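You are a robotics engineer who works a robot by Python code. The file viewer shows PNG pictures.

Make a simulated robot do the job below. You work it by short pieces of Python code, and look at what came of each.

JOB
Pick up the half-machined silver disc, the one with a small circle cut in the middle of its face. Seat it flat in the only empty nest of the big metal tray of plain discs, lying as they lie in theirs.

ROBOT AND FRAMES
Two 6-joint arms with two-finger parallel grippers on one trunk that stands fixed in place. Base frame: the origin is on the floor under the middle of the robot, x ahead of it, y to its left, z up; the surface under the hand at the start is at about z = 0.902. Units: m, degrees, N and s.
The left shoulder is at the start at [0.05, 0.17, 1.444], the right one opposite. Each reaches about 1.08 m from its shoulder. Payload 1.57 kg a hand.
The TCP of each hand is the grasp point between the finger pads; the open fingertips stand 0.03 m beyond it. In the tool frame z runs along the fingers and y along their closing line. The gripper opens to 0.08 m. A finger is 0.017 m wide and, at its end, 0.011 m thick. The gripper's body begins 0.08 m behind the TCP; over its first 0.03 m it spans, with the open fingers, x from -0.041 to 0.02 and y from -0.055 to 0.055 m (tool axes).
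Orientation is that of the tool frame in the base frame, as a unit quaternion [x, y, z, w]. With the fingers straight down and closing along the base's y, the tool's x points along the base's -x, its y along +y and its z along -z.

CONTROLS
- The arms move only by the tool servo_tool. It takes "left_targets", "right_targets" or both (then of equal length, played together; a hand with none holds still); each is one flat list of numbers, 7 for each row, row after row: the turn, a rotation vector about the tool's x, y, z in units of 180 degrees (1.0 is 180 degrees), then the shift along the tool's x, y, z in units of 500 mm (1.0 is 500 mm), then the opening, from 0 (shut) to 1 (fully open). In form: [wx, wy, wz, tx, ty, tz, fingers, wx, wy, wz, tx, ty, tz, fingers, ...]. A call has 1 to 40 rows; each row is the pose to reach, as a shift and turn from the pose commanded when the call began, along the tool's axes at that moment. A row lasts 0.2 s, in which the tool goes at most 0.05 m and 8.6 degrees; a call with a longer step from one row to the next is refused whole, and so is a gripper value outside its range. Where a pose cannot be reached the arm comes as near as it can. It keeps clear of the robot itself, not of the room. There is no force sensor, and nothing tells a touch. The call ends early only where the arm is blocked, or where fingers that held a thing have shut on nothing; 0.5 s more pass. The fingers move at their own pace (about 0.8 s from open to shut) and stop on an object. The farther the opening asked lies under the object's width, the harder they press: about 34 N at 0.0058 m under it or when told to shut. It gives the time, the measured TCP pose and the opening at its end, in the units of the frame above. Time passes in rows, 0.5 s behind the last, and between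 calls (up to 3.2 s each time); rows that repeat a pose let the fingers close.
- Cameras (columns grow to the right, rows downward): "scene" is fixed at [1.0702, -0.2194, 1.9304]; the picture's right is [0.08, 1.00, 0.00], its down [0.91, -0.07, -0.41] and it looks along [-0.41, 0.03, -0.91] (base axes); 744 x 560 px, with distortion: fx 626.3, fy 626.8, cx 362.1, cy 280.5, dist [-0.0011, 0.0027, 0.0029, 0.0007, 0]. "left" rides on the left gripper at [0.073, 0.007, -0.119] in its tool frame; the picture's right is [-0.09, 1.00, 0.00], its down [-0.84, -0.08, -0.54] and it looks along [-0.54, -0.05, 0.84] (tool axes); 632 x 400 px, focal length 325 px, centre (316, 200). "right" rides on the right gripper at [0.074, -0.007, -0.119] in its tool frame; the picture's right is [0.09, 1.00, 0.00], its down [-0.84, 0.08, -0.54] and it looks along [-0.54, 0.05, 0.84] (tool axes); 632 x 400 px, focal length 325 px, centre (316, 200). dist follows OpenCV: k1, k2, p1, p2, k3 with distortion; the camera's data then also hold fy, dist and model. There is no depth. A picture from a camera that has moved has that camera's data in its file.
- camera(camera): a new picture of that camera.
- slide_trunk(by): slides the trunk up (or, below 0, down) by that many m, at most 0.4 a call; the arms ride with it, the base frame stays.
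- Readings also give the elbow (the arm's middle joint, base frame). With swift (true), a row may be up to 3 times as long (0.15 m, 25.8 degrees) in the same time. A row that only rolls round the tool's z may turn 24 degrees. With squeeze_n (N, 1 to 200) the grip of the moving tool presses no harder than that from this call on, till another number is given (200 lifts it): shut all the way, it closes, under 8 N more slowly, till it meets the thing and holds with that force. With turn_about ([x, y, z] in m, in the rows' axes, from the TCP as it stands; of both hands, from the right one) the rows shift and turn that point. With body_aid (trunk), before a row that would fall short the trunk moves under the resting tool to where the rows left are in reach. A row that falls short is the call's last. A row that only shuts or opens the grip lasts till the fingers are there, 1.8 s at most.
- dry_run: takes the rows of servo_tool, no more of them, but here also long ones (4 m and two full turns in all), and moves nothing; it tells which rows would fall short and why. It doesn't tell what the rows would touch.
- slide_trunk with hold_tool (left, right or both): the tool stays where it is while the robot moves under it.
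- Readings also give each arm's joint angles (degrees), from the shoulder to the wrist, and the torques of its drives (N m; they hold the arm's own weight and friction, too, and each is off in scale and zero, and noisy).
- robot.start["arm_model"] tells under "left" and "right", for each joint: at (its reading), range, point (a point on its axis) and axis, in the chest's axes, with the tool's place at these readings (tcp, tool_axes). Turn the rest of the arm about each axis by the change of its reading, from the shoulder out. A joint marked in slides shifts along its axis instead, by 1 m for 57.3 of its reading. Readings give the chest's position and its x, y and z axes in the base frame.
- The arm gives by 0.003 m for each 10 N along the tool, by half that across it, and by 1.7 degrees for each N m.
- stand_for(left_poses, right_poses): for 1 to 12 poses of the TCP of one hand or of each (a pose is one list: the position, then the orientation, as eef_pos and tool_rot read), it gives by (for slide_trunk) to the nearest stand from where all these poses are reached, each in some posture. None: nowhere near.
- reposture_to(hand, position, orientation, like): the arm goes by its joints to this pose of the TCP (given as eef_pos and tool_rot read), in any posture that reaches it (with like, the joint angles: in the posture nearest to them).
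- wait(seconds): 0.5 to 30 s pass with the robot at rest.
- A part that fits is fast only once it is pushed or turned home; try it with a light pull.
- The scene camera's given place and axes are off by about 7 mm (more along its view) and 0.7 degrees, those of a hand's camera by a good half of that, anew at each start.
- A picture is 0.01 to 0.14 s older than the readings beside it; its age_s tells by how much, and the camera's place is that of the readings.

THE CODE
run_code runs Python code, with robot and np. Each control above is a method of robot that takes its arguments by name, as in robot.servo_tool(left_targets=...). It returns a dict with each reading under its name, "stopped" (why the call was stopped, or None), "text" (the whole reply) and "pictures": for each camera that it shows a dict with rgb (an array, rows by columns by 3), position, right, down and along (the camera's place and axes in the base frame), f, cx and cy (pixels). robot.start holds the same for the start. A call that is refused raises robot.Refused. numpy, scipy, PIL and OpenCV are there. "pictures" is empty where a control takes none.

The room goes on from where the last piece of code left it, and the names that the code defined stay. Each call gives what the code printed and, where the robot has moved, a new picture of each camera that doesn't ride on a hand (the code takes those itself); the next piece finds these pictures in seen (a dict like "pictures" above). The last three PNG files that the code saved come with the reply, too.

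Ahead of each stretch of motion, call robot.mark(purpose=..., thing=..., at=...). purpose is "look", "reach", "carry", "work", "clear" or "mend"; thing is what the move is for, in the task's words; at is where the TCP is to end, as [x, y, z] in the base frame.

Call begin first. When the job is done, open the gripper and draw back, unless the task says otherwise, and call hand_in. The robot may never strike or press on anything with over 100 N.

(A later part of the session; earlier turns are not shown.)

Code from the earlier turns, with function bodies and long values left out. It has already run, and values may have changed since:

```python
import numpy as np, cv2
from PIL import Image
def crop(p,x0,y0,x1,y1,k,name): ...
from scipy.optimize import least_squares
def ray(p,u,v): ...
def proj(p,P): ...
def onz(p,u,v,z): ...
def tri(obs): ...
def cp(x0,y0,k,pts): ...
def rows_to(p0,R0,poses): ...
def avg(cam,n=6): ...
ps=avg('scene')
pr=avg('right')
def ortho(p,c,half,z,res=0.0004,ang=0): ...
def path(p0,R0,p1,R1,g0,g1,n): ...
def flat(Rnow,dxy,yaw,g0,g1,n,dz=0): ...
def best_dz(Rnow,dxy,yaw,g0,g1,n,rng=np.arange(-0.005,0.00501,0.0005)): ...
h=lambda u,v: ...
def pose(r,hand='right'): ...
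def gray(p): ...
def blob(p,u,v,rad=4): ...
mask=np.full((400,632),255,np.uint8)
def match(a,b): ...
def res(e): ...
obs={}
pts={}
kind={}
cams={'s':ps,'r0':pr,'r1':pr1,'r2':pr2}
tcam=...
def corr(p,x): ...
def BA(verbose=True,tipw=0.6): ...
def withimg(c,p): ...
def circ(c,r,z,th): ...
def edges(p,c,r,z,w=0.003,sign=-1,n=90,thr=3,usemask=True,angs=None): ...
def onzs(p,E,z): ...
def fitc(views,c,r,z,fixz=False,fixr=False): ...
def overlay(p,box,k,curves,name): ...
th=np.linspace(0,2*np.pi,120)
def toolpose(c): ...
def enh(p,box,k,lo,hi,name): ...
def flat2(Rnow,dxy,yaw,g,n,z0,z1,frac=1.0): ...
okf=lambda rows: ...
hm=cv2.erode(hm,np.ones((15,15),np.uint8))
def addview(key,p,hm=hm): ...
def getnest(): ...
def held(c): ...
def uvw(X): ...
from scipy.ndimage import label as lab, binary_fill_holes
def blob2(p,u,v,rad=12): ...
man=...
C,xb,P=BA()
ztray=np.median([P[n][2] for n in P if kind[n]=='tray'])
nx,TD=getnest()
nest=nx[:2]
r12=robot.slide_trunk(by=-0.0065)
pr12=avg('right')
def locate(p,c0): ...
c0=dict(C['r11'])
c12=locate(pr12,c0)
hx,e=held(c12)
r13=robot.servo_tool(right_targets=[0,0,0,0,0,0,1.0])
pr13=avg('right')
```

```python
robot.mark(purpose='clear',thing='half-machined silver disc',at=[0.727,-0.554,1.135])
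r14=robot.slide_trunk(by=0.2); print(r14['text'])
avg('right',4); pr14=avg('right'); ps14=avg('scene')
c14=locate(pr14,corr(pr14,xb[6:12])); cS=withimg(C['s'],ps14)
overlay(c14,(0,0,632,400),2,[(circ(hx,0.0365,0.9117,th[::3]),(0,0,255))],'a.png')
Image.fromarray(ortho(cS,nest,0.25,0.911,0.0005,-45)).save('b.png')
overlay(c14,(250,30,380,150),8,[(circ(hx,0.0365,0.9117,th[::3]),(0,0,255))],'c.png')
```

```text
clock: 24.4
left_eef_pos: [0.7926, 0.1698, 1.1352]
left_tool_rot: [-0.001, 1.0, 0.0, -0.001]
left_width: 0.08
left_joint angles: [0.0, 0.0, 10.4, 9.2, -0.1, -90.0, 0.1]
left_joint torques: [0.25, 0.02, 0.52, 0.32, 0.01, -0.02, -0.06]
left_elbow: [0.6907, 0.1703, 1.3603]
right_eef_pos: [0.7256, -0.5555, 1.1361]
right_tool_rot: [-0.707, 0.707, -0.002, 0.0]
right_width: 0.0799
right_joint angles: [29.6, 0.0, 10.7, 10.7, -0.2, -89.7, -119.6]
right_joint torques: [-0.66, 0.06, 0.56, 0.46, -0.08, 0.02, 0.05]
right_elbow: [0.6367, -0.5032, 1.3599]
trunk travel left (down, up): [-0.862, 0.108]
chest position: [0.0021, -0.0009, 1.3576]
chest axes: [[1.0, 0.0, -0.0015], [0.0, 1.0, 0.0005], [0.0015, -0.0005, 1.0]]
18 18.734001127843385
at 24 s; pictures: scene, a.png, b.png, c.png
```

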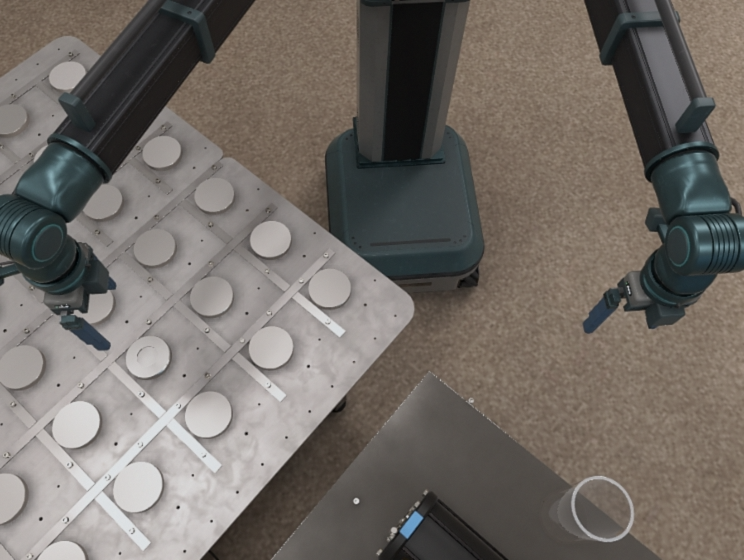

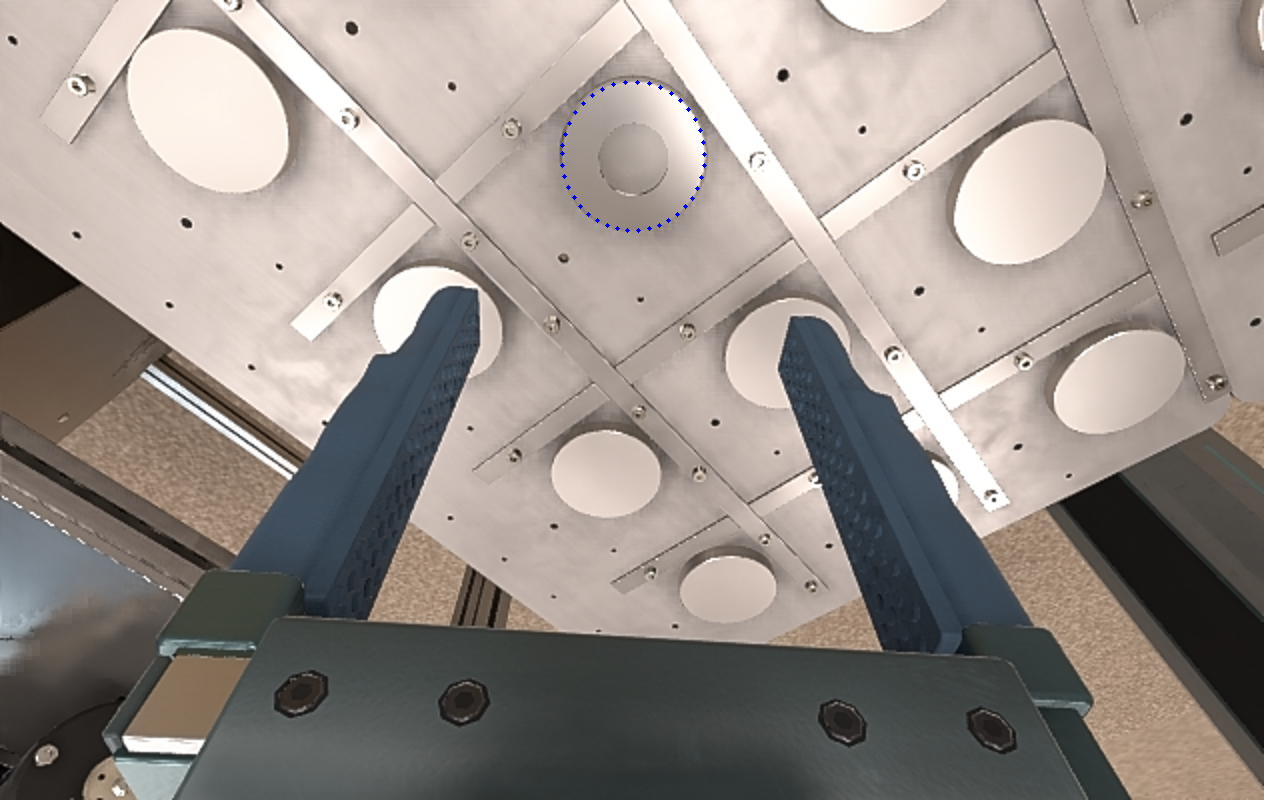

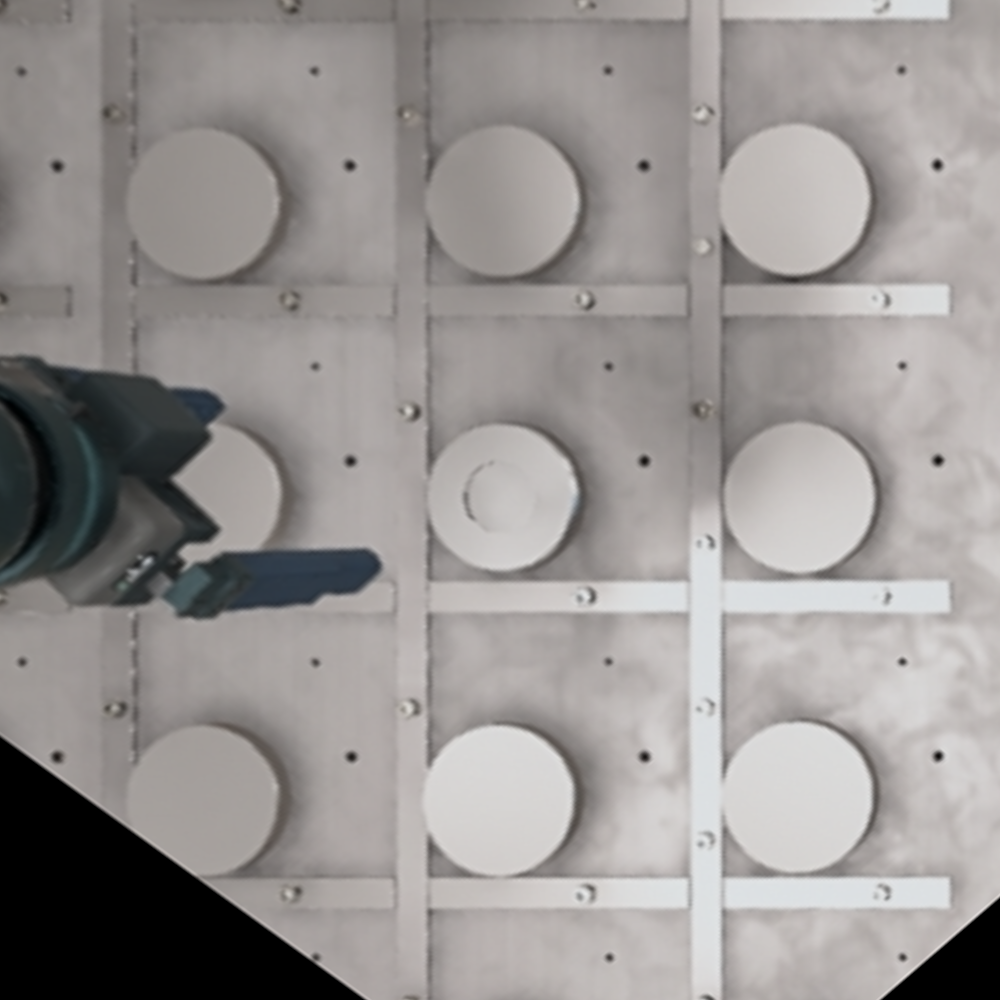

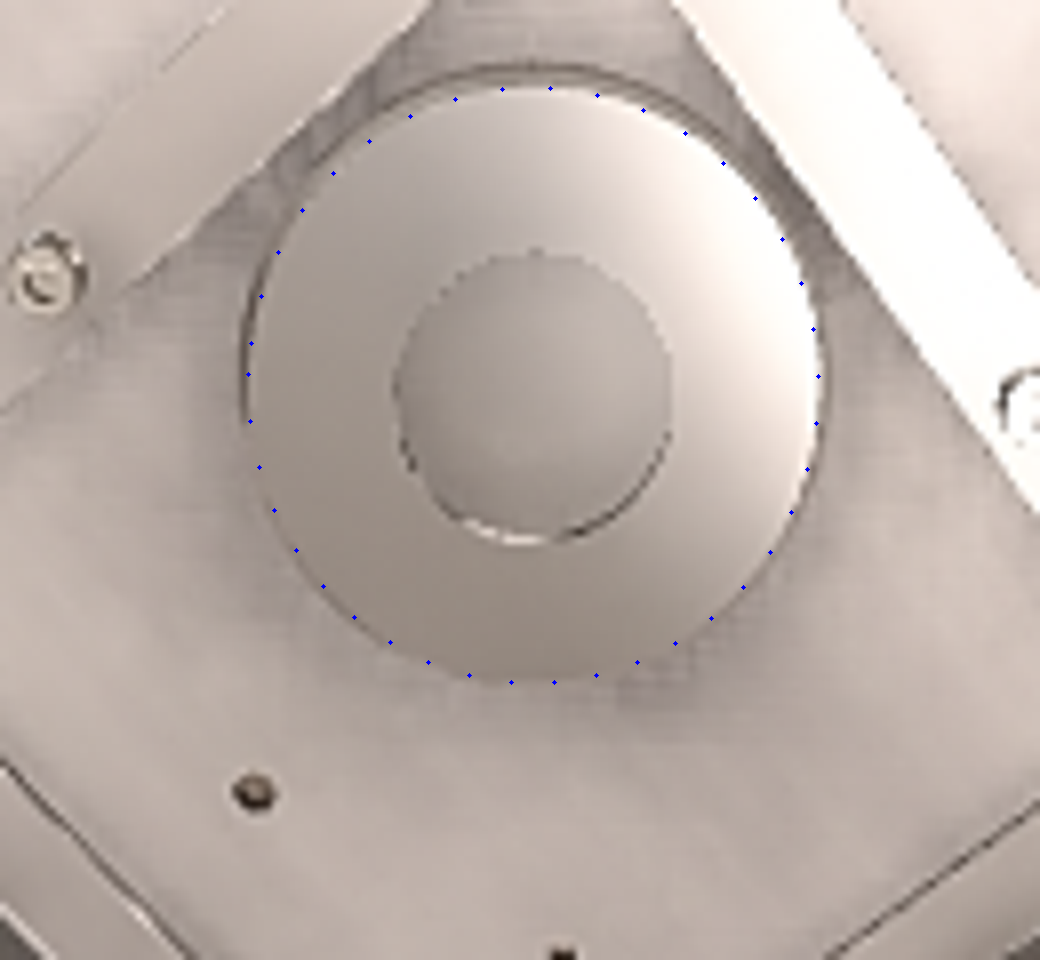

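Request:
hand_in()

```text
Handed in.
```

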